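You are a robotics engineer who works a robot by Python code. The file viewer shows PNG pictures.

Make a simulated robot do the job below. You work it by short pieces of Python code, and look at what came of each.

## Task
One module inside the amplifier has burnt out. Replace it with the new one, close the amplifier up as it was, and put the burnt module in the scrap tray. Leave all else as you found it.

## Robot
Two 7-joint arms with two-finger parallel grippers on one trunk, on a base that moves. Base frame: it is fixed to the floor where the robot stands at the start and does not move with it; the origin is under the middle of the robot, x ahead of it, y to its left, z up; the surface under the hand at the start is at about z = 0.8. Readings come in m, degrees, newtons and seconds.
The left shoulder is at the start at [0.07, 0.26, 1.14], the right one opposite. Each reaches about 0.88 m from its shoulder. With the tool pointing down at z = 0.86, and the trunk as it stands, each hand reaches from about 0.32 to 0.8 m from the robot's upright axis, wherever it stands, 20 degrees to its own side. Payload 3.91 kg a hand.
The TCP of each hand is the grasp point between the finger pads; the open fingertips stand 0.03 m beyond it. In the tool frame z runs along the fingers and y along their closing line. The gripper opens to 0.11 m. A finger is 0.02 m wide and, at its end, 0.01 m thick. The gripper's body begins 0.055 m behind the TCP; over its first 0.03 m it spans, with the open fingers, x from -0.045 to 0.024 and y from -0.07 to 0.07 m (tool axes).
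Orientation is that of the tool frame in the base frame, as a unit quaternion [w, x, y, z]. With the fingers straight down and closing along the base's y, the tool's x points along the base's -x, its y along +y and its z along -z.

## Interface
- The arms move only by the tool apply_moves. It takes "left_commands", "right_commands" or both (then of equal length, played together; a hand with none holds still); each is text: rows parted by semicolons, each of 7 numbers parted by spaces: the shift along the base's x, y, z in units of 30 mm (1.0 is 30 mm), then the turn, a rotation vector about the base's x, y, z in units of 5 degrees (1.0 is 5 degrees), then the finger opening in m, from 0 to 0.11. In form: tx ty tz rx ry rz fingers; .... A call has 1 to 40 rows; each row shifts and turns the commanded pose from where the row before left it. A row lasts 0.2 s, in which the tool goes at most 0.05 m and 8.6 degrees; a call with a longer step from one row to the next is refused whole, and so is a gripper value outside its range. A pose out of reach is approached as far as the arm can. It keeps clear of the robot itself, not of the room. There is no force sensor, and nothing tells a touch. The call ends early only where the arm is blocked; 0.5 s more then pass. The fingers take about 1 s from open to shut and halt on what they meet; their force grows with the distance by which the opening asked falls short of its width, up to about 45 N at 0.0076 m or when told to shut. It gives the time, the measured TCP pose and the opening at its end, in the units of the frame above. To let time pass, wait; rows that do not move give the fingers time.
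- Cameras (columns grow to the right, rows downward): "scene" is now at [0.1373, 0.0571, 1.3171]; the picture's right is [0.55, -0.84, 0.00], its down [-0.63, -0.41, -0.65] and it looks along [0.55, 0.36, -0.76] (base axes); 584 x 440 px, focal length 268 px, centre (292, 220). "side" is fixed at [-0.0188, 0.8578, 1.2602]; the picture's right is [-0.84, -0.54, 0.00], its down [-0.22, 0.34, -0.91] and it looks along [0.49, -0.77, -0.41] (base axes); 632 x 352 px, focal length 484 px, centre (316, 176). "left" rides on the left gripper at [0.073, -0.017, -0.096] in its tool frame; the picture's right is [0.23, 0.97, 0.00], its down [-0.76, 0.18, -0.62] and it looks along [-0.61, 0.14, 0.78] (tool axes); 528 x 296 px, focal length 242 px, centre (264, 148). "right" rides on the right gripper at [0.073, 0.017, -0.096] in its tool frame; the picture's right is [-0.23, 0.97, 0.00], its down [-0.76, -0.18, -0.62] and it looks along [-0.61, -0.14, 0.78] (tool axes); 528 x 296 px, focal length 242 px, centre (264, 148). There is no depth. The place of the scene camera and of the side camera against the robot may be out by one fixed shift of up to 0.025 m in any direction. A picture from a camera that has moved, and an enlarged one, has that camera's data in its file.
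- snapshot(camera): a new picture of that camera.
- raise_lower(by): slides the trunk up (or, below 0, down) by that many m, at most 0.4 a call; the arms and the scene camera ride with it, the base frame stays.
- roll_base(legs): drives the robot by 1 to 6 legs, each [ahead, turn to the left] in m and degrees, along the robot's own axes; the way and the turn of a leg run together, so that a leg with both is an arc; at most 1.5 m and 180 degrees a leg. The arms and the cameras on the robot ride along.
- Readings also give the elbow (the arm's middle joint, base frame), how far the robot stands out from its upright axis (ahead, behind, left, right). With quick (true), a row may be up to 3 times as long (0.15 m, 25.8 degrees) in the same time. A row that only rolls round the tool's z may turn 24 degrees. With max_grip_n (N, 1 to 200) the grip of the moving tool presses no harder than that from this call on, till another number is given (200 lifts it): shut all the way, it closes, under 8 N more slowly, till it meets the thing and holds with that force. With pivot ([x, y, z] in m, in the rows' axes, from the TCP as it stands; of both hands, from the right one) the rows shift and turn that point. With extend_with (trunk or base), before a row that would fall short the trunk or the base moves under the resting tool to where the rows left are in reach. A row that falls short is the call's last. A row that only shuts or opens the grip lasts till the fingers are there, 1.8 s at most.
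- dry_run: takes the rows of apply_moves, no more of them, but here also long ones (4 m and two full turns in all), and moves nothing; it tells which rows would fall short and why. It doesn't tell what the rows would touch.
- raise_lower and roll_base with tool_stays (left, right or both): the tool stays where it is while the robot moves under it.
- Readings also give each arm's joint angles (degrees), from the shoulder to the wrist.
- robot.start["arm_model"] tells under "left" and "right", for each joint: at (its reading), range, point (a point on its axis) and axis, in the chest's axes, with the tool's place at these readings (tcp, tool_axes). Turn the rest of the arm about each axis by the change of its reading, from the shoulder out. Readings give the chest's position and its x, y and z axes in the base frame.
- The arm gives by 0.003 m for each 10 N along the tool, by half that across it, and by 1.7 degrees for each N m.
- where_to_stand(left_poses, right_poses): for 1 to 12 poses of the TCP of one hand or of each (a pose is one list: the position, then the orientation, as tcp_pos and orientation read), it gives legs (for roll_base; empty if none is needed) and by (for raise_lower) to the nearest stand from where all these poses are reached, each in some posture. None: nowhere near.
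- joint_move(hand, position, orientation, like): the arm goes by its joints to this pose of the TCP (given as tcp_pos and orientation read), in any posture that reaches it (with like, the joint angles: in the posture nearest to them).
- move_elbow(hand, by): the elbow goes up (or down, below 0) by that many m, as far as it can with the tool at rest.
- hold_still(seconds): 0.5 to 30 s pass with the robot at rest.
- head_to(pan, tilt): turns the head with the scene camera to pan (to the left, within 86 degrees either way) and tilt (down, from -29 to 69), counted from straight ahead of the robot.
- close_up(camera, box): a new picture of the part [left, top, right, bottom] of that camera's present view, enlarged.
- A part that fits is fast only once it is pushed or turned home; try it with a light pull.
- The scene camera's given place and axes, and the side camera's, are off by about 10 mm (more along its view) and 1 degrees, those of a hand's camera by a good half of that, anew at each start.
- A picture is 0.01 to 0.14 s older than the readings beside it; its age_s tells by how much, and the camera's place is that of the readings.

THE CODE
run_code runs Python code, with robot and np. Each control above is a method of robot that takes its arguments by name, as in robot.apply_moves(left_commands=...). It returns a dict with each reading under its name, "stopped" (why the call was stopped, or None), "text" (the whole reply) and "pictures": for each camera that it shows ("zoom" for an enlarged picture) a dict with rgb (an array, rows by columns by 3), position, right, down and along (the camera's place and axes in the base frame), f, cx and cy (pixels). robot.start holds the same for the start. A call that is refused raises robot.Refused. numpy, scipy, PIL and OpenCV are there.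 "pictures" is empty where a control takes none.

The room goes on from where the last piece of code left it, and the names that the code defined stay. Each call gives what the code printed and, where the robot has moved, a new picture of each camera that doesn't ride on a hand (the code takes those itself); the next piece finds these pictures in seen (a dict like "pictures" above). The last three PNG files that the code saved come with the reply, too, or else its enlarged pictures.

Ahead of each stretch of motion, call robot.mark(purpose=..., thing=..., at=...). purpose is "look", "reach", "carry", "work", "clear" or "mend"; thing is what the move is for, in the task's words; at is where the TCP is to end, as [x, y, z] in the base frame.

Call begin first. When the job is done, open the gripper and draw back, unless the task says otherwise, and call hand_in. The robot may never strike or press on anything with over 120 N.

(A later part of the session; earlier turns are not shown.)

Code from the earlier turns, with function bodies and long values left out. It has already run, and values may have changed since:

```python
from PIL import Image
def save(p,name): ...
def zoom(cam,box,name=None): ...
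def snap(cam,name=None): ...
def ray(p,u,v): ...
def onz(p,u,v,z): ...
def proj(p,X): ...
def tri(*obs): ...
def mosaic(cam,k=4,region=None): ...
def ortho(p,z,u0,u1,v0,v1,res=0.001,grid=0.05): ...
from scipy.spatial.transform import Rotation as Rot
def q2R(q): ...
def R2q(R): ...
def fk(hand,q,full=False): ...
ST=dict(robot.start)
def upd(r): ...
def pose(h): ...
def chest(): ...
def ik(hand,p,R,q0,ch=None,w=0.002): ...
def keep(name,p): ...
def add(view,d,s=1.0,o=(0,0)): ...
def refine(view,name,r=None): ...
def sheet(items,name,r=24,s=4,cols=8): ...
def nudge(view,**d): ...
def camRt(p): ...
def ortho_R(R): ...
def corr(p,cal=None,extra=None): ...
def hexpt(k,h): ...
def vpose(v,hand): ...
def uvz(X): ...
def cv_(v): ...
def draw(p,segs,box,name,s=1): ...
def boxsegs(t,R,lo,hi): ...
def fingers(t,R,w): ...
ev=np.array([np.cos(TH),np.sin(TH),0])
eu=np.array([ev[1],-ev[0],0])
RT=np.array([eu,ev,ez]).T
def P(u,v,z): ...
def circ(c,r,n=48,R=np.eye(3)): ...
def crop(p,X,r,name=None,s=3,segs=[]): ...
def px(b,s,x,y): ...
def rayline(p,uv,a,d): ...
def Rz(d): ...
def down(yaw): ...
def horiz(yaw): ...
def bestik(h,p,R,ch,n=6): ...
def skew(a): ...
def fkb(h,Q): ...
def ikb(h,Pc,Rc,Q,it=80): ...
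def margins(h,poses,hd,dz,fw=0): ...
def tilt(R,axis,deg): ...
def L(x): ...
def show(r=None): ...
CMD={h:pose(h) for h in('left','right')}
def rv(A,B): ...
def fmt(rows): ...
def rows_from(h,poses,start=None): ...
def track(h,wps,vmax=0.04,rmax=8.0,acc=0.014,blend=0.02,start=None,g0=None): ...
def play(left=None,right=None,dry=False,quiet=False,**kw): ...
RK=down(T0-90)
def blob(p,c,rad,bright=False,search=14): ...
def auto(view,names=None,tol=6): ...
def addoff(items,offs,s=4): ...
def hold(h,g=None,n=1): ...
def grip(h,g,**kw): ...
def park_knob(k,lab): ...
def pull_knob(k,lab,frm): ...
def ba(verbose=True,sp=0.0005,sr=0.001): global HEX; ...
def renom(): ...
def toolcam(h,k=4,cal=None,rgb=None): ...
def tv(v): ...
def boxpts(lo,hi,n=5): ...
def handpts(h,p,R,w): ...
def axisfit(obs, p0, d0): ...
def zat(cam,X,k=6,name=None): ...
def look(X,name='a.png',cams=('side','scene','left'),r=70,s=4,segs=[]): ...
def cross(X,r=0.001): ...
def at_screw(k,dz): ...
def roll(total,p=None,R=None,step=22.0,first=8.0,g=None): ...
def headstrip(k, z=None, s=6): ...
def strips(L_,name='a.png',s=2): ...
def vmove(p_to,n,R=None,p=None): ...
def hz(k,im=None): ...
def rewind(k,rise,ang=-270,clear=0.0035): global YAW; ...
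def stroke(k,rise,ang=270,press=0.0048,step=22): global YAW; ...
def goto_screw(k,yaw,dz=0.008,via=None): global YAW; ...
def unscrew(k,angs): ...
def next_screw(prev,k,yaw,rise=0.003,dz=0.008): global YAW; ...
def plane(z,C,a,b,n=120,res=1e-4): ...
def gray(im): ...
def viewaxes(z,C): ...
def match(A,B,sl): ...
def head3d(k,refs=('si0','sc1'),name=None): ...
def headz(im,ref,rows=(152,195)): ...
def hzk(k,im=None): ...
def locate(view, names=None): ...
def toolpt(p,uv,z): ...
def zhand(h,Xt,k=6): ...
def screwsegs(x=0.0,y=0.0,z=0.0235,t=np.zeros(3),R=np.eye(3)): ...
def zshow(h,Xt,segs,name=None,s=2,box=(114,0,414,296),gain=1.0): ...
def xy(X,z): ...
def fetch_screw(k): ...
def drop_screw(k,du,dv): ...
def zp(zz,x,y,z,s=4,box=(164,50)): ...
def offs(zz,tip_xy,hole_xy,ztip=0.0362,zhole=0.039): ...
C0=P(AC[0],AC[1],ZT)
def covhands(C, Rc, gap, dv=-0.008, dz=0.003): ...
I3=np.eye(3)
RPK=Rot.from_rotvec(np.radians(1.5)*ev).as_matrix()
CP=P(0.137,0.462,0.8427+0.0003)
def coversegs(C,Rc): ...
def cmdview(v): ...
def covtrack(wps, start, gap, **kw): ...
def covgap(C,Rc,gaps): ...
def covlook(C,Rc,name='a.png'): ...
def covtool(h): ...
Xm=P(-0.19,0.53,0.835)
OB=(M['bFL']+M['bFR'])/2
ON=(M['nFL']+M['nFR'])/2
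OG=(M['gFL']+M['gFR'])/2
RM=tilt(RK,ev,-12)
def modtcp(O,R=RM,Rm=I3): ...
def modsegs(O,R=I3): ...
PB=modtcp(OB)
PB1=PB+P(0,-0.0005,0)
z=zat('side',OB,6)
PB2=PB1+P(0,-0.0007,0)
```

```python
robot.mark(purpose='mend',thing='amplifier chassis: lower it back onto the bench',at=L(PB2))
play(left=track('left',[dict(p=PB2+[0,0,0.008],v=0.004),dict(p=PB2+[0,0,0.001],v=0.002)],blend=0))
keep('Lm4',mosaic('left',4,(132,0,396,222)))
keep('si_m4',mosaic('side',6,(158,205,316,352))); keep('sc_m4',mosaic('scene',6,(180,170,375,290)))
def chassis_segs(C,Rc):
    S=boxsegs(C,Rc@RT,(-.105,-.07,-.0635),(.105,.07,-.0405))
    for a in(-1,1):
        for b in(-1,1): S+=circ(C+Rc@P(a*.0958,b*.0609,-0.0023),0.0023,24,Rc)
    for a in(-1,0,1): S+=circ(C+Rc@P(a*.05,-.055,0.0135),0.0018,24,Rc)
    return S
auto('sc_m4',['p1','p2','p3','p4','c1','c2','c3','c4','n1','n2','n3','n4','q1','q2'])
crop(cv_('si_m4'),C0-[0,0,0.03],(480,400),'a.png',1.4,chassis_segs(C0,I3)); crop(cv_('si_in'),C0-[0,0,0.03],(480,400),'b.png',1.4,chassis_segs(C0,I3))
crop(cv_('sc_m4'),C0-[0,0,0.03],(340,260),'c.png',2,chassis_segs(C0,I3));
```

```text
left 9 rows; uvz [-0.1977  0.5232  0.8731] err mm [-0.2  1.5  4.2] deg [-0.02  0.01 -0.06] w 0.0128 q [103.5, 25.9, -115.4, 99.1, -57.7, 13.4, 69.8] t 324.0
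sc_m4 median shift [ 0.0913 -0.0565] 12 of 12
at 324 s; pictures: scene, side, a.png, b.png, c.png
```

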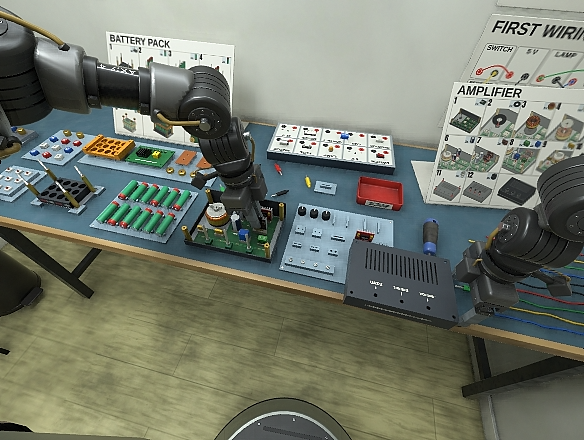

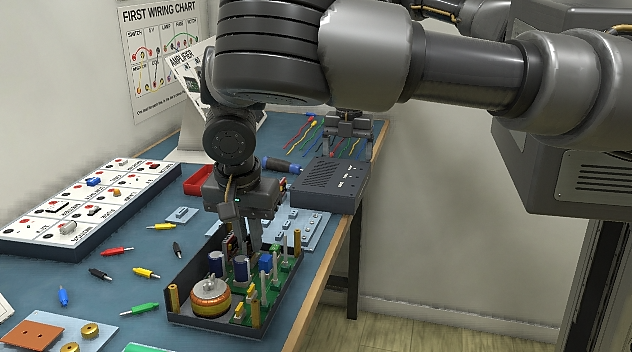

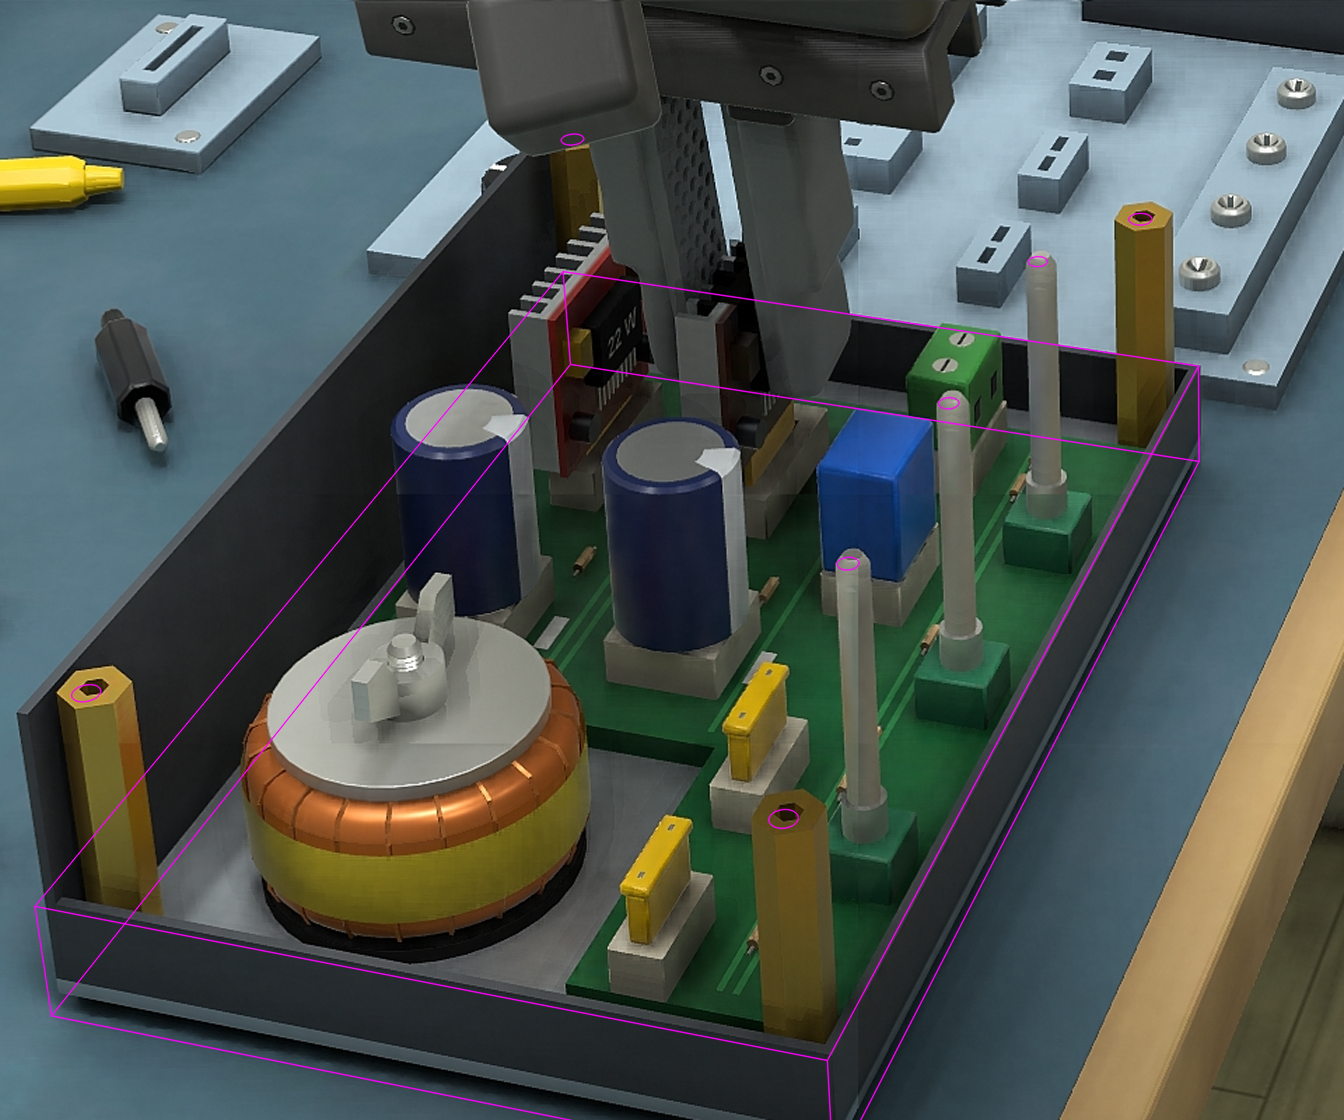

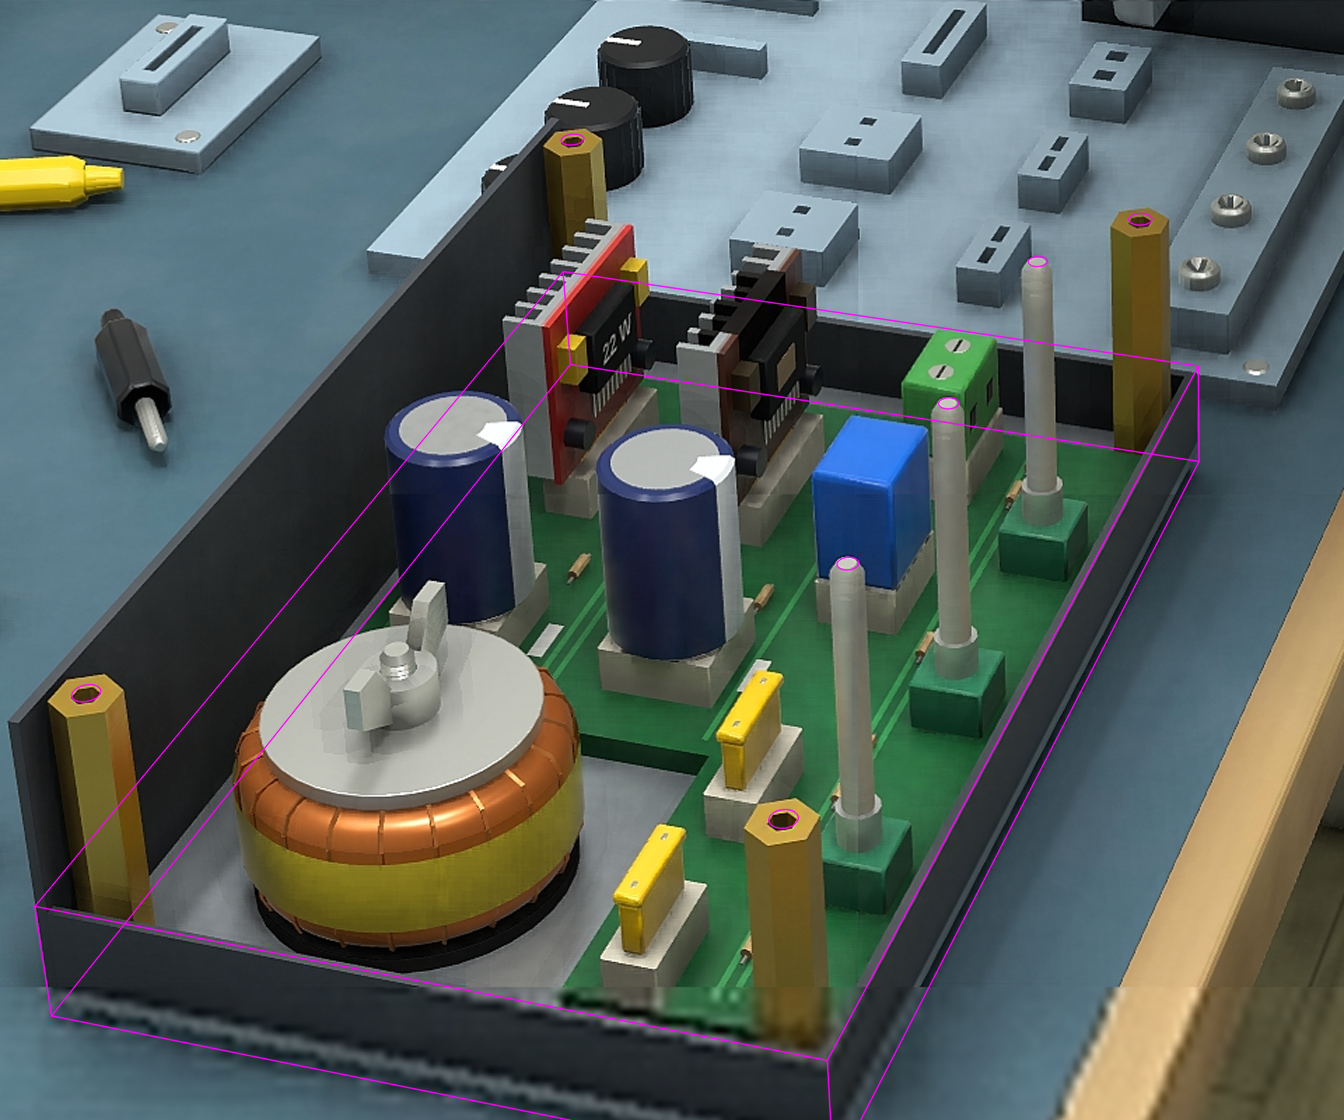

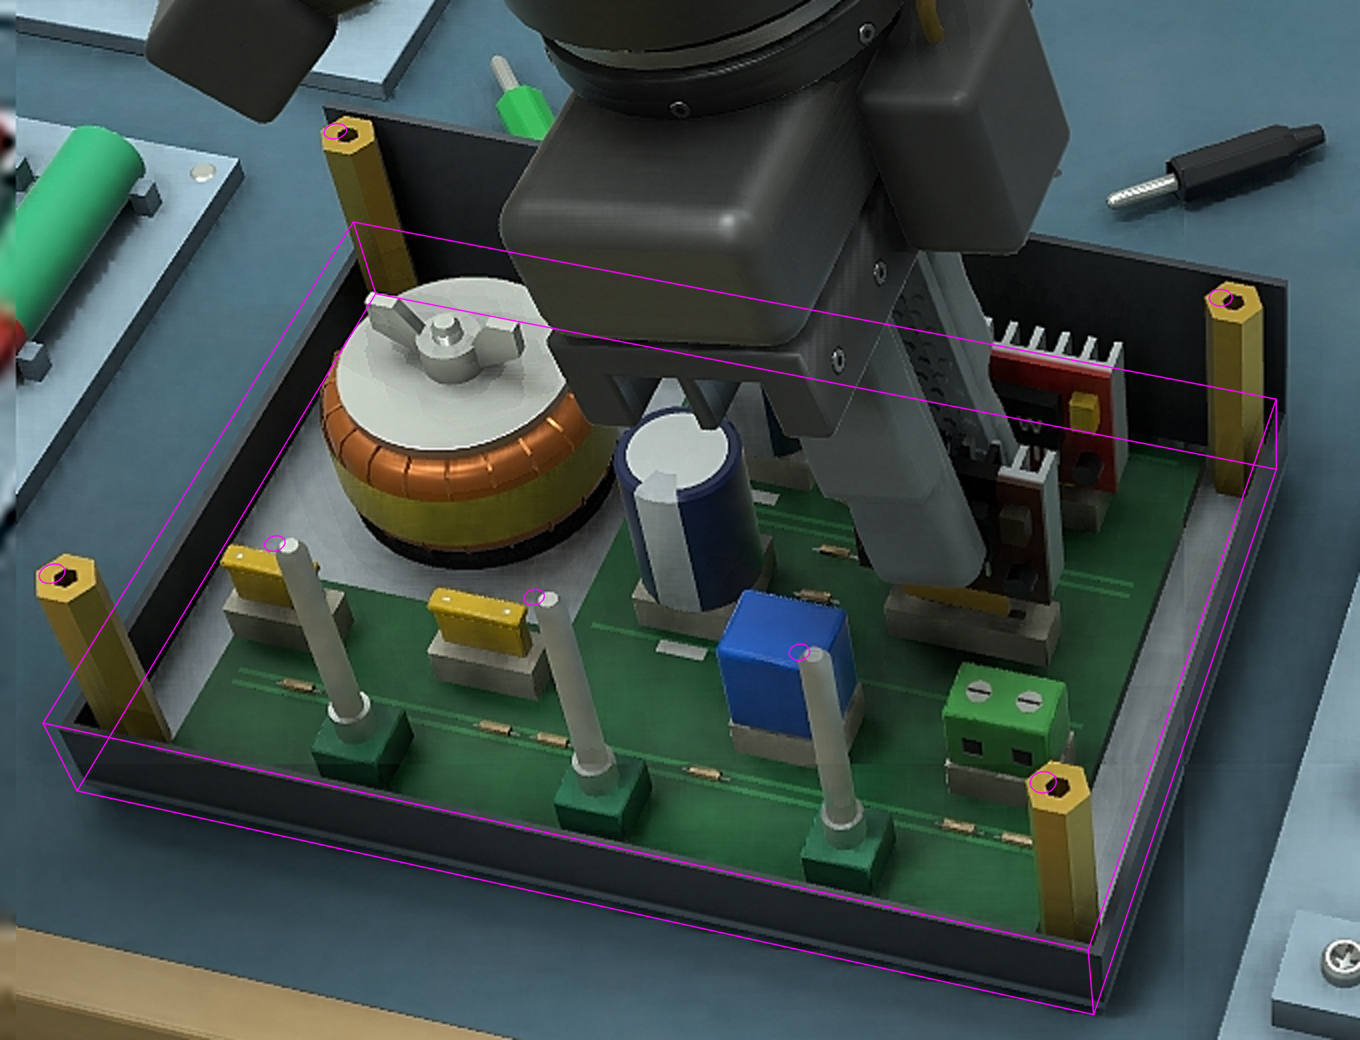

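```python
robot.mark(purpose='work',thing='burnt module: lift it off its socket',at=L(PB2+[0,0,0.014]))
play(left=track('left',[dict(p=PB2+[0,0,0.014],v=0.003)],blend=0))
keep('Lm5',mosaic('left',4,(132,0,396,222)))
keep('si_m5',mosaic('side',6,(158,205,316,352))); keep('sc_m5',mosaic('scene',6,(180,170,375,290)))
auto('sc_m5',['p1','p2','p3','p4','c1','c2','c3','c4','n1','n2','n3','n4','q1','q2'])
draw(cmdview('Lm5'),[],(750,100,1400,850),'a.png',1.5)
crop(cv_('si_m5'),Xm+[0,0,0.005],(160,150),'b.png',4); crop(cv_('sc_m5'),Xm,(130,130),'c.png',4);
```

```text
left 5 rows; uvz [-0.198   0.5233  0.881 ] err mm [-0.4  1.7 -0.9] deg [-0.2  -0.12 -0.17] w 0.0128 q [104.3, 26.1, -114.8, 99.5, -58.4, 14.2, 70.1] t 326.1
sc_m5 median shift [0.3273 0.1287] 11 of 12
at 326 s; pictures: scene, side, a.png, b.png, c.png
```

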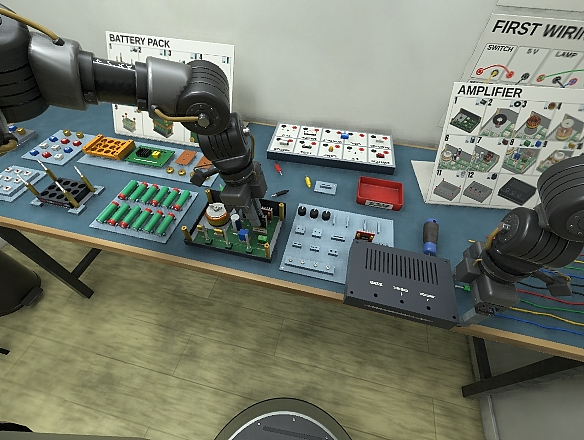

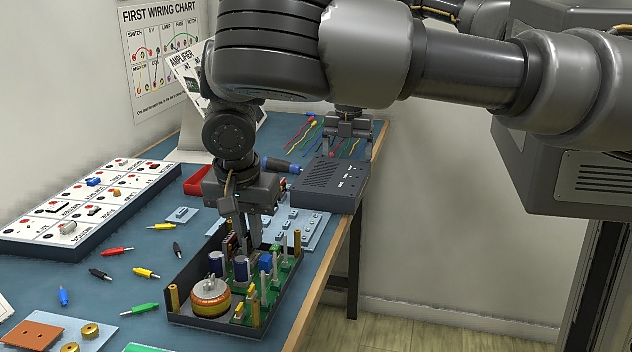

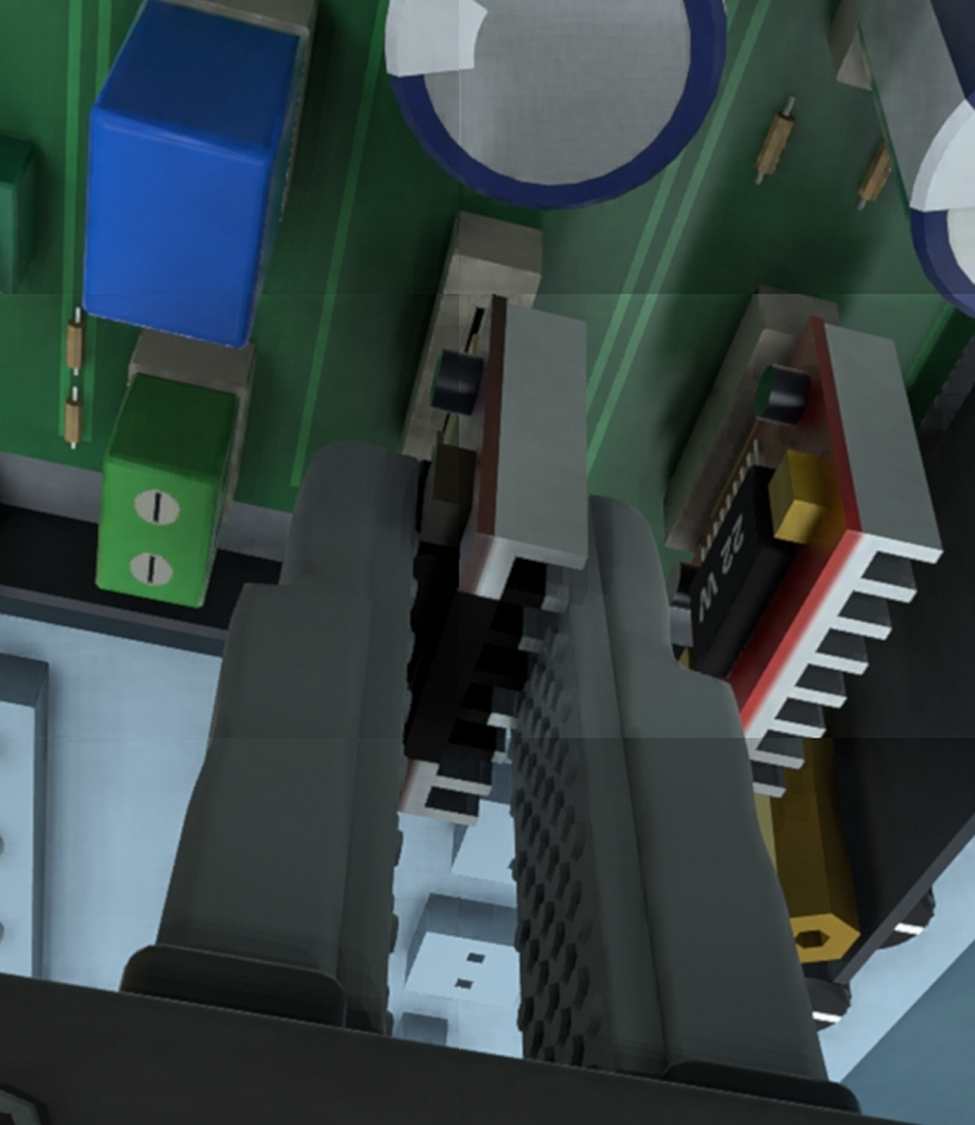

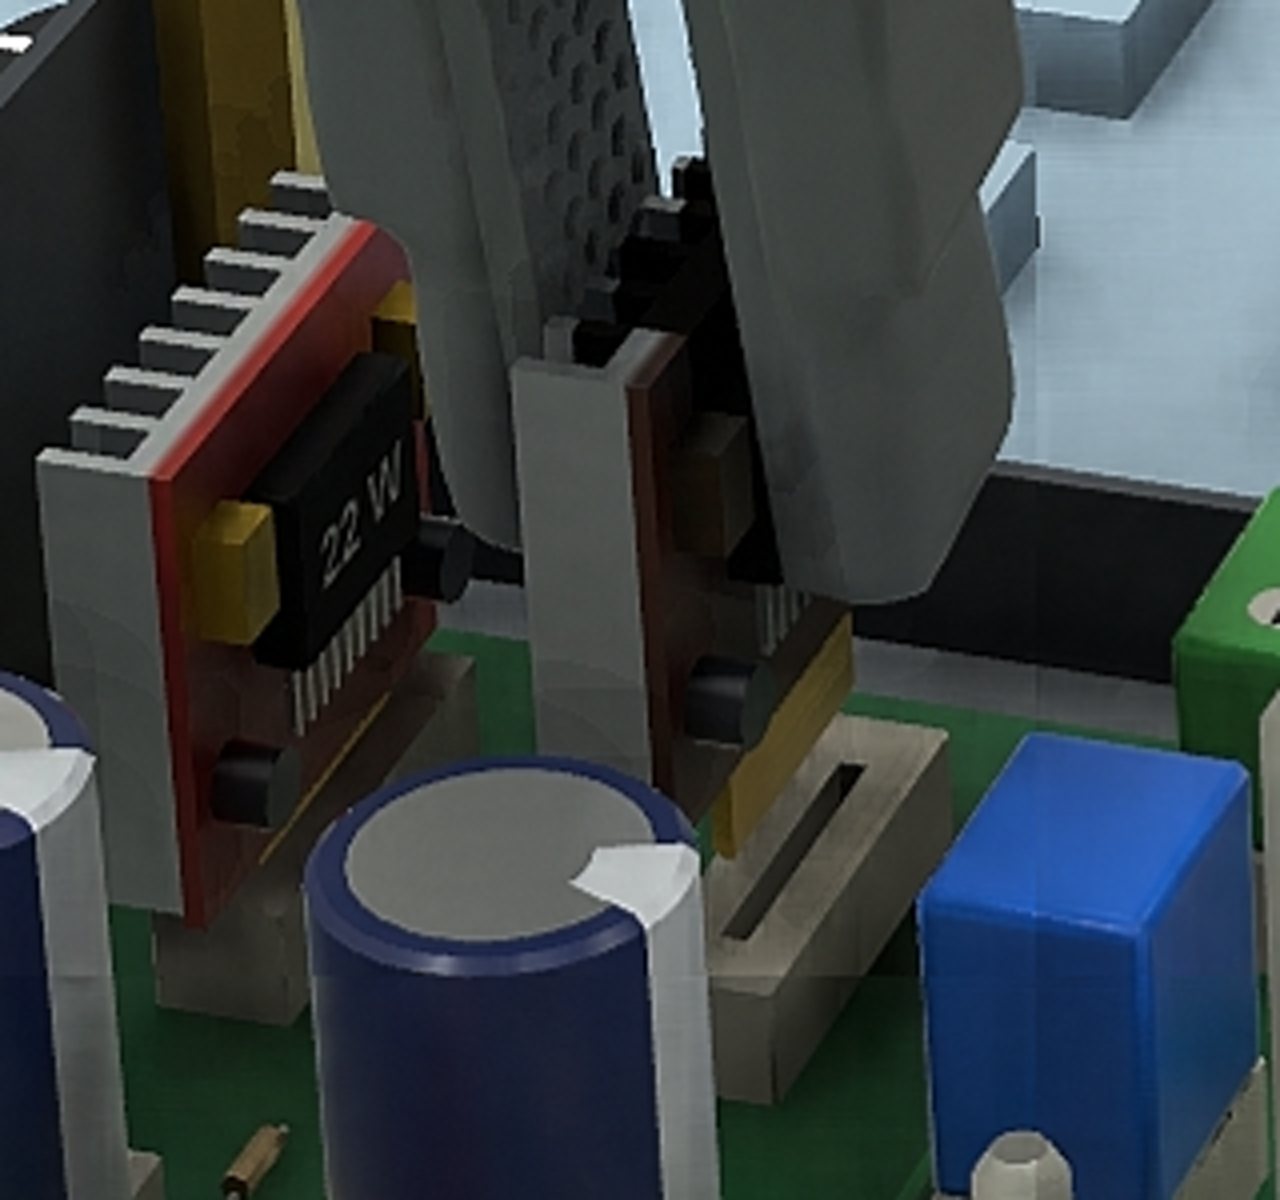

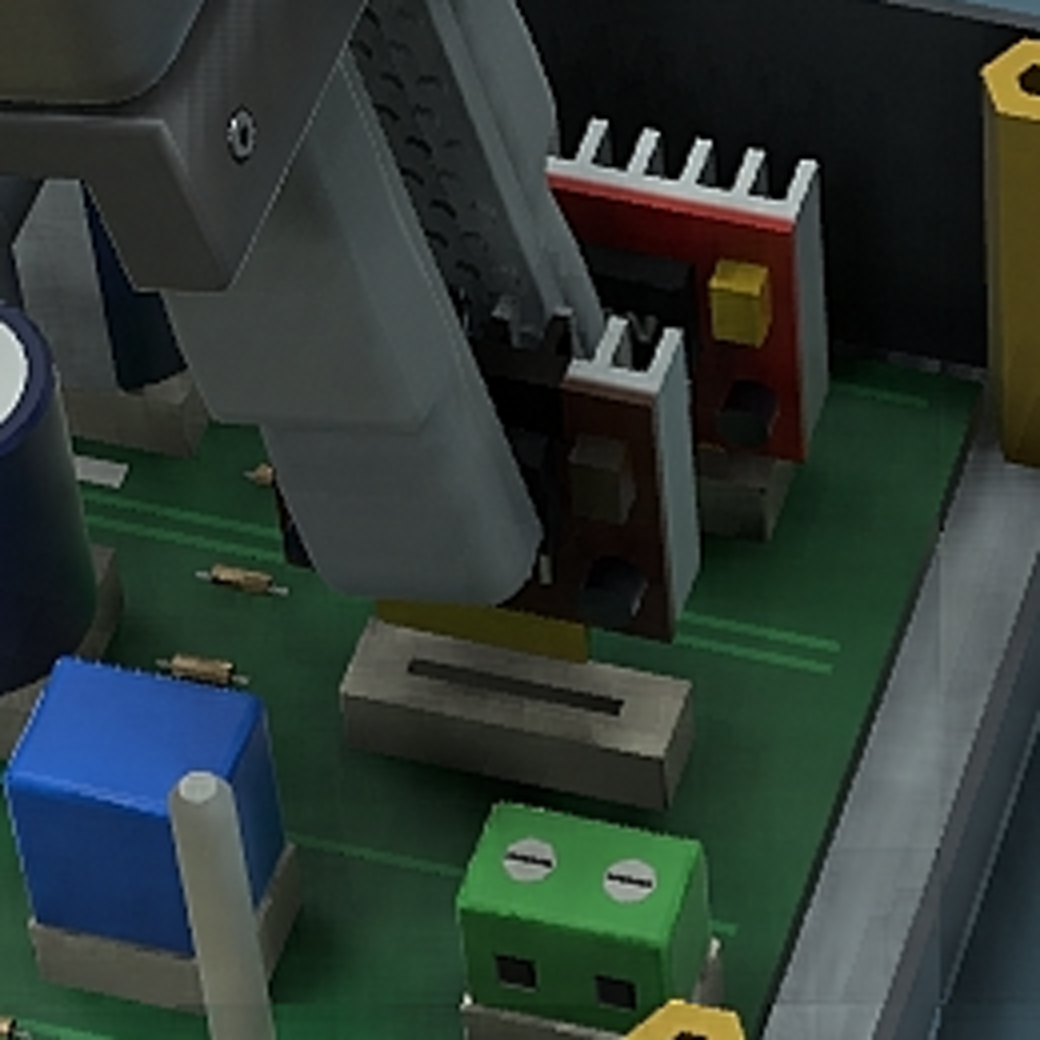

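```python
R30=Rot.from_rotvec(np.radians(30)*eu).as_matrix(); RTR=R30@RM
OT=P(0.078,0.724,0.8415); PT=modtcp(OT,RTR,R30); print(uvz(PT))
robot.mark(purpose='carry',thing='burnt module: into the scrap tray',at=L(PT))
t=track('left',[dict(p=xy(PB2,0.945),v=0.02),dict(p=xy(PT,0.935),R=RTR),dict(p=PT+[0,0,0.012]),dict(p=PT,v=0.006)],blend=0.016)
print([round((p+R@[0,0,0.054])[2],3) for p,R,g in t])
play(left=t,dry=True)
```

```text
[0.0718 0.7206 0.8526]
[np.float64(0.84), np.float64(0.858), np.float64(0.877), np.float64(0.89), np.float64(0.891), np.float64(0.89), np.float64(0.89), np.float64(0.889), np.float64(0.889), np.float64(0.889), np.float64(0.889), np.float64(0.889), np.float64(0.885), np.float64(0.854), np.float64(0.829), np.float64(0.818), np.float64(0.812), np.float64(0.807)]
18 rows: every row is in reach
at 326 s; pictures: scene, side
```

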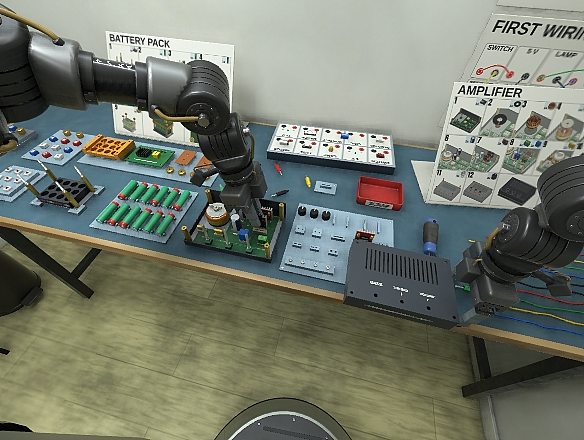

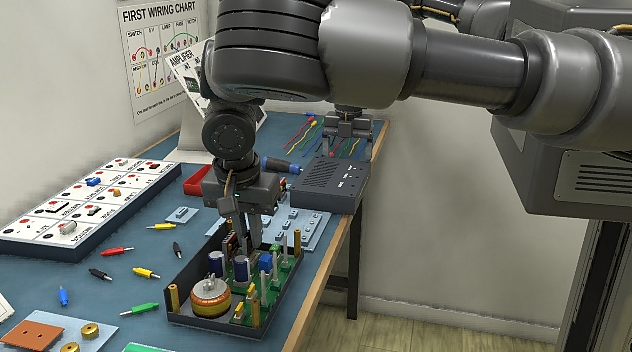

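```python
play(left=t)
z=zat('side',OT-[0,0,0.02],5); i1=draw(z,[],(0,0,632,352),None,1.3)
robot.mark(purpose='clear',thing='burnt module in the scrap tray',at=L(PT-0.06*RTR[:,2]))
grip('left',0.034,max_grip_n=200)
z=zat('side',OT-[0,0,0.02],5); i2=draw(z,[],(0,0,632,352),None,1.3)
Image.fromarray(np.vstack([i1,i2])).save('a.png'); snap('left','b.png');
```

```text
left 18 rows; uvz [0.0718 0.7196 0.8525] err mm [ 0.  -1.  -0.1] deg [-0.27  0.1  -0.16] w 0.0128 q [90.1, -23.4, -123.5, 29.8, -44.2, 10.1, 59.5] t 330.2
left 1 rows; uvz [0.0716 0.7201 0.8525] err mm [-0.1 -0.4 -0.1] deg [-0.27  0.1  -0.16] w 0.0336 q [90.0, -23.6, -123.7, 29.3, -44.2, 10.5, 59.4] t 330.9
at 331 s; pictures: scene, side, a.png, b.png
```

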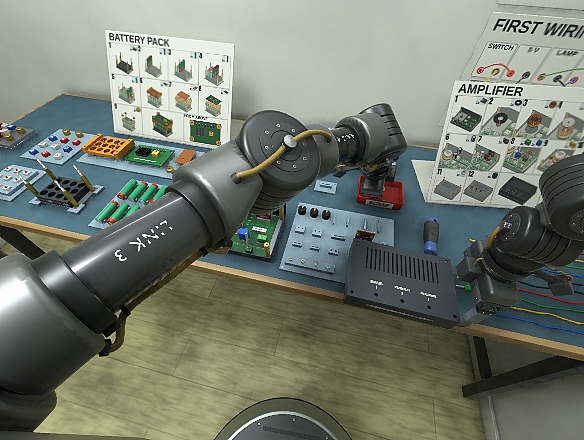

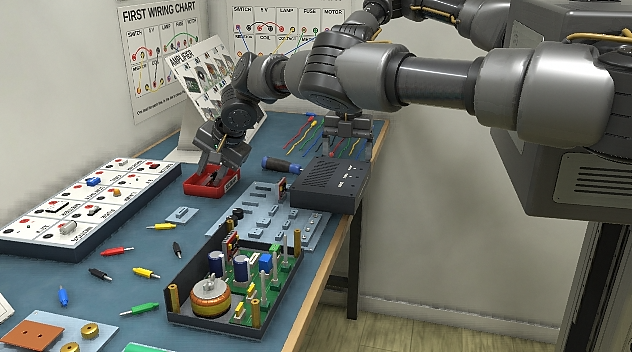

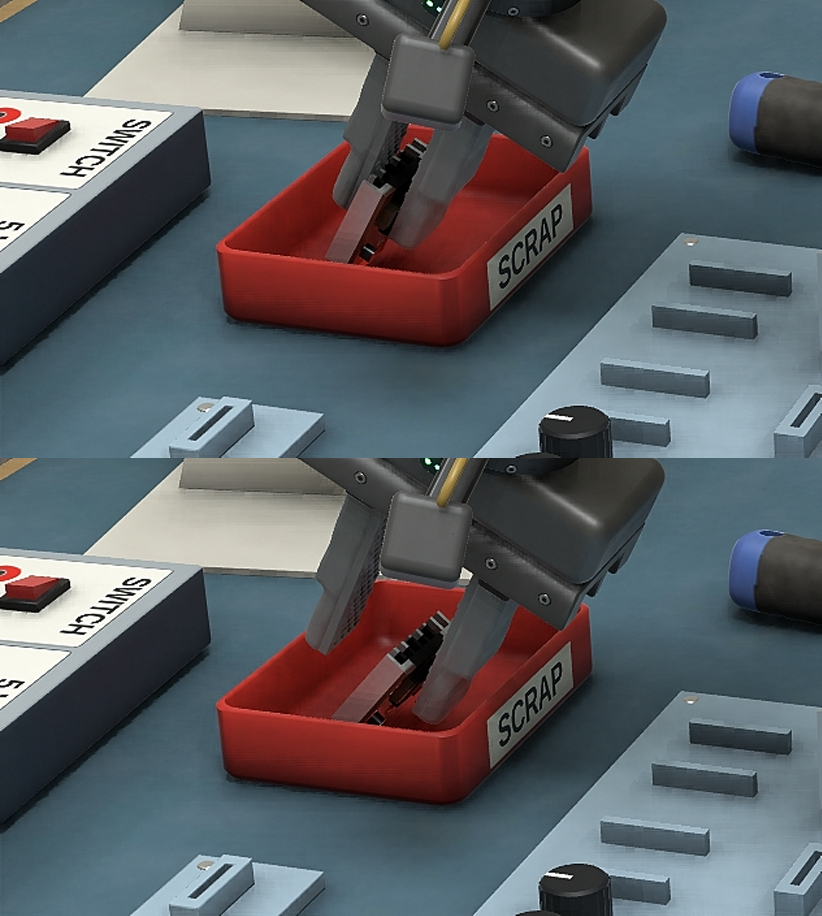

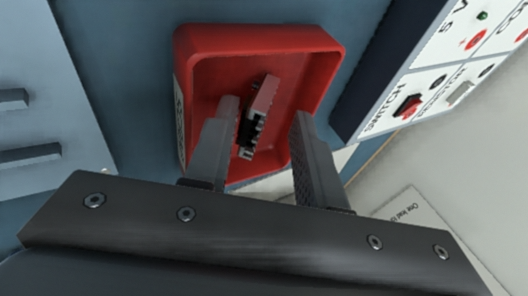

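```python
PN=modtcp(ON)
play(left=track('left',[dict(p=PT-0.045*RTR[:,2],v=0.009)]),quiet=True)
robot.mark(purpose='reach',thing='new module',at=L(PN))
play(left=track('left',[dict(p=PT-0.075*RTR[:,2]+[0,0,0.01]),dict(p=PN+[0,0,0.05],R=RM,g=0.019),dict(p=PN+[0,0,0.026],v=0.012)],blend=0.012))
keep('Ln0',mosaic('left',4,(132,0,396,222)))
draw(cmdview('Ln0'),modsegs(ON)+coversegs(CP,RPK),(650,100,1450,850),'a.png',1.5)
z=zat('side',ON,6); draw(z,fingers(*CMD['left'],0.019)+modsegs(ON),(0,0,632,352),'b.png',2)
z=zat('side',OT-[0,0,0.02],6); save(z,'c.png')
```

```text
left 9 rows; uvz [0.0491 0.553  0.8879] err mm [-1.8 -0.5  0. ] deg [ 0.09 -0.18  0.21] w 0.0191 q [100.4, -9.5, -108.9, 68.5, -61.9, 19.8, 78.3] t 334.9
at 335 s; pictures: scene, side, a.png, b.png, c.png
```

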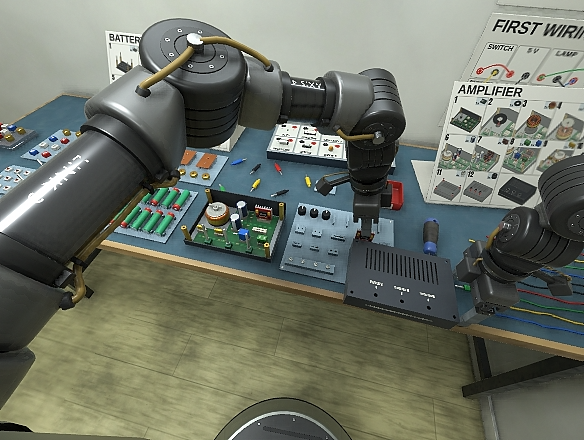

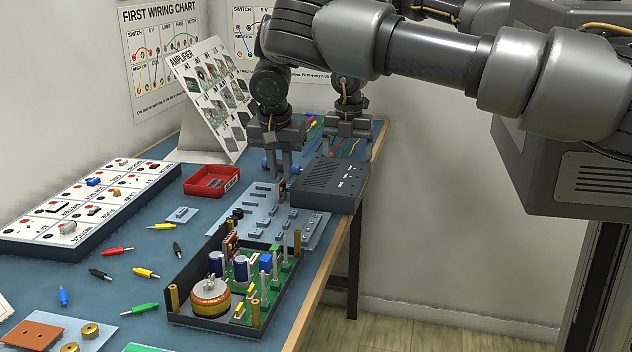

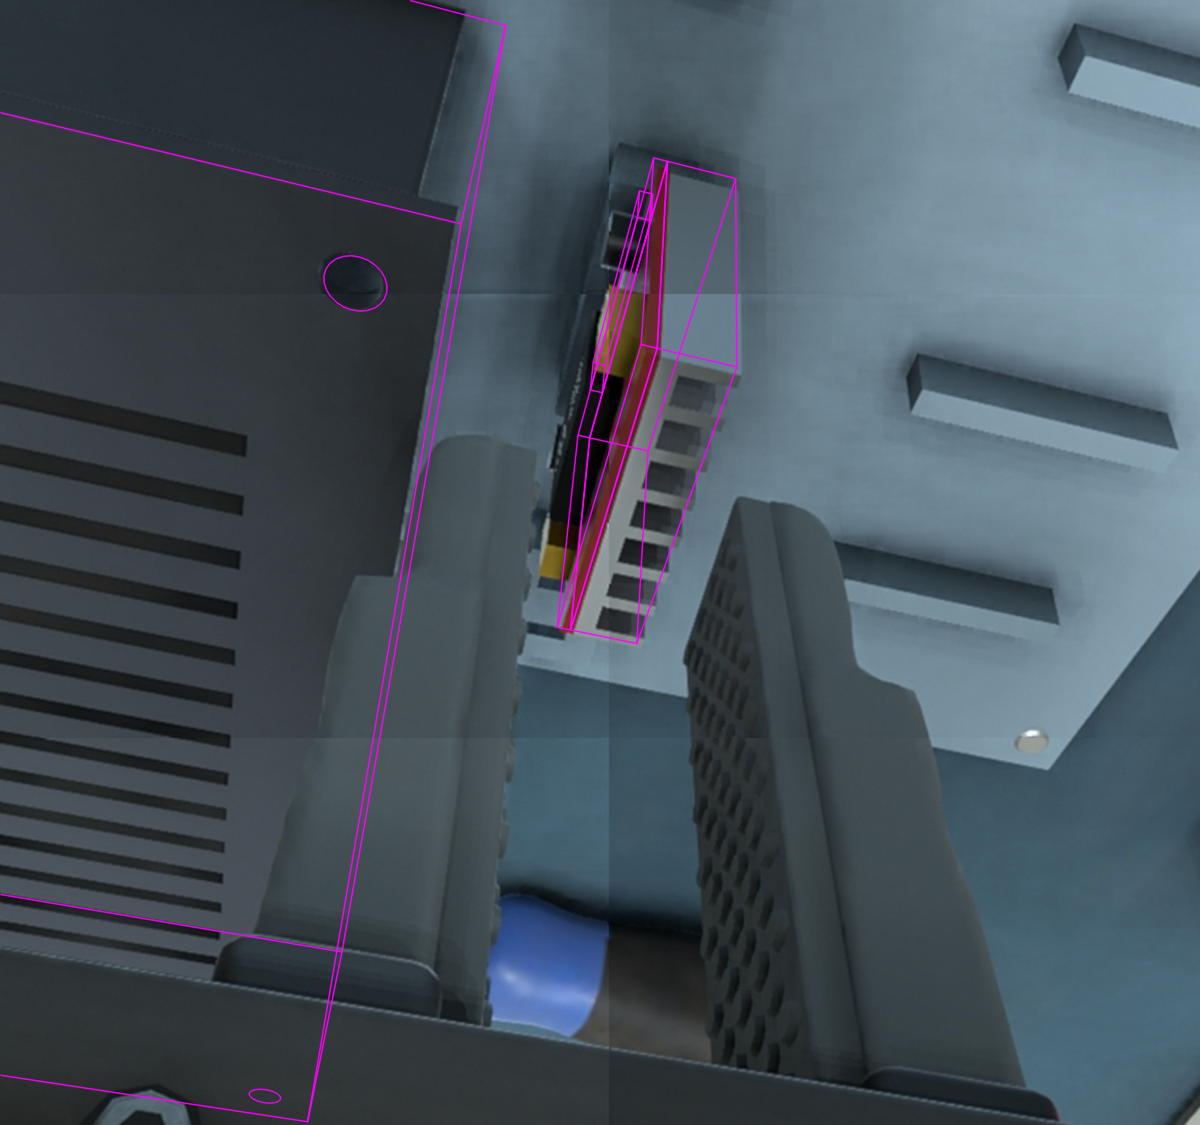

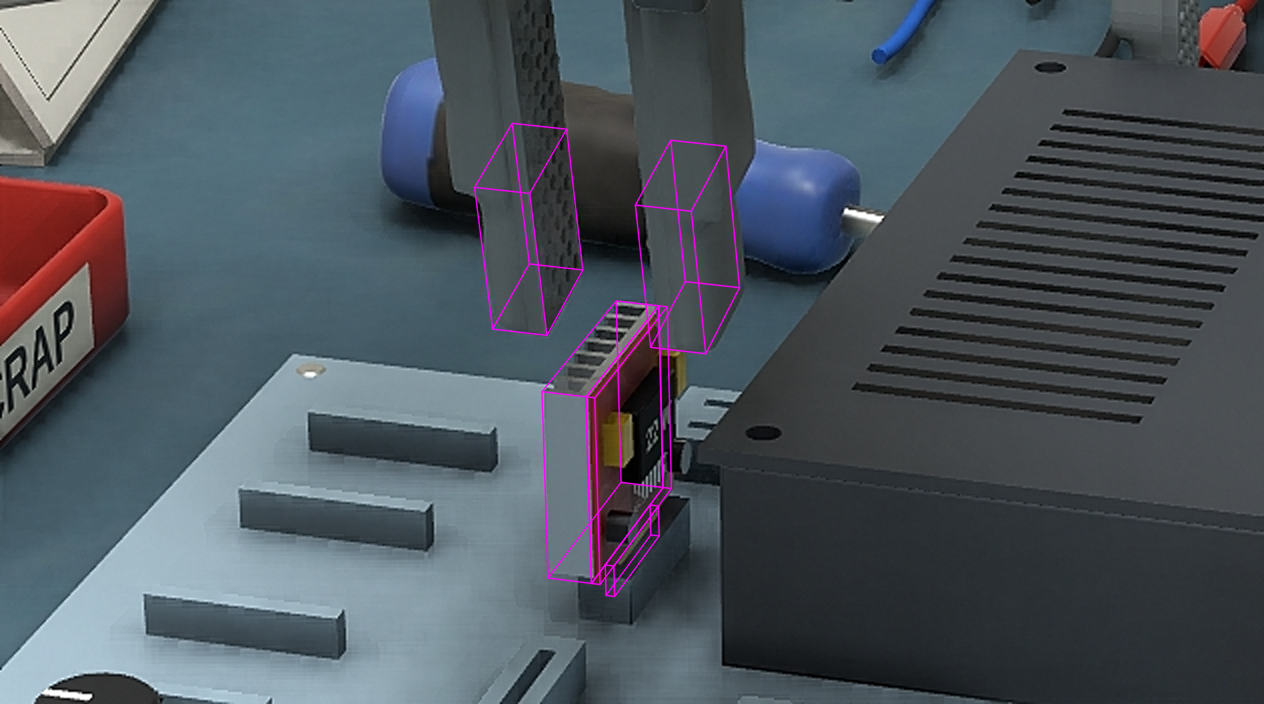

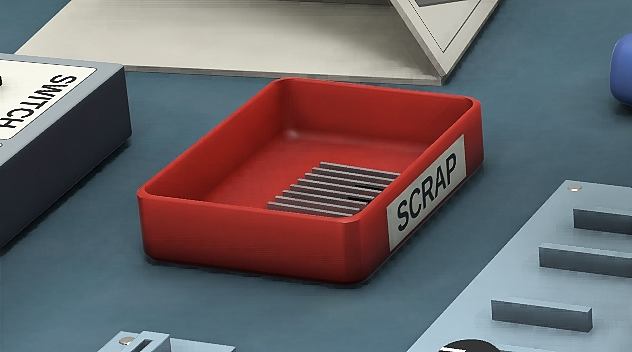

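```python
keep('si_e',mosaic('side',6,(158,205,316,352))); keep('sc_e',mosaic('scene',6,(170,170,365,290)))
auto('sc_e',['p1','p2','p3','p4','c1','c2','c3','c4','n1','n2','n3','n4','q1','q2'])
PN1=PN+P(0.0005,0.0001,0)
play(left=track('left',[dict(p=PN1,v=0.007)]))
grip('left',0.0,max_grip_n=40)
keep('Ln1',mosaic('left',4,(132,74,396,222)))
robot.mark(purpose='carry',thing='new module: into the empty socket',at=L(PB))
play(left=track('left',[dict(p=PN1+[0,0,0.012],v=0.004),dict(p=PN1+[0,0,0.045],v=0.015)],blend=0))
keep('Ln2',mosaic('left',4,(132,74,396,222)))
Image.fromarray(np.hstack([draw(tv(v),[],(850,280,1300,850),None,1.2) for v in('Lm2','Ln1','Ln2')])).save('a.png')
z=zat('side',ON+[0,0,0.02],6); draw(z,modsegs(ON+[0,0,0.045]),(0,0,632,352),'b.png',2);
```

```text
sc_e median shift [ 0.0501 -0.1071] 10 of 10
left 4 rows; uvz [0.0504 0.5548 0.8619] err mm [-1.   1.2  0. ] deg [ 0.09 -0.18  0.21] w 0.0191 q [98.5, -10.2, -111.6, 67.8, -59.0, 19.2, 78.5] t 336.2
left 1 rows; uvz [0.0504 0.555  0.8618] err mm [-1.1  1.4 -0.1] deg [ 0.01 -0.08  0.27] w 0.0128 q [98.5, -10.3, -111.7, 67.5, -59.1, 19.3, 78.4] t 337.0
left 6 rows; uvz [0.0505 0.5531 0.9074] err mm [-0.9 -0.5  0.5] deg [ 0.03 -0.08  0.11] w 0.0128 q [102.9, -9.6, -108.8, 68.7, -62.2, 22.1, 79.0] t 338.6
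at 339 s; pictures: scene, side, a.png, b.png
```

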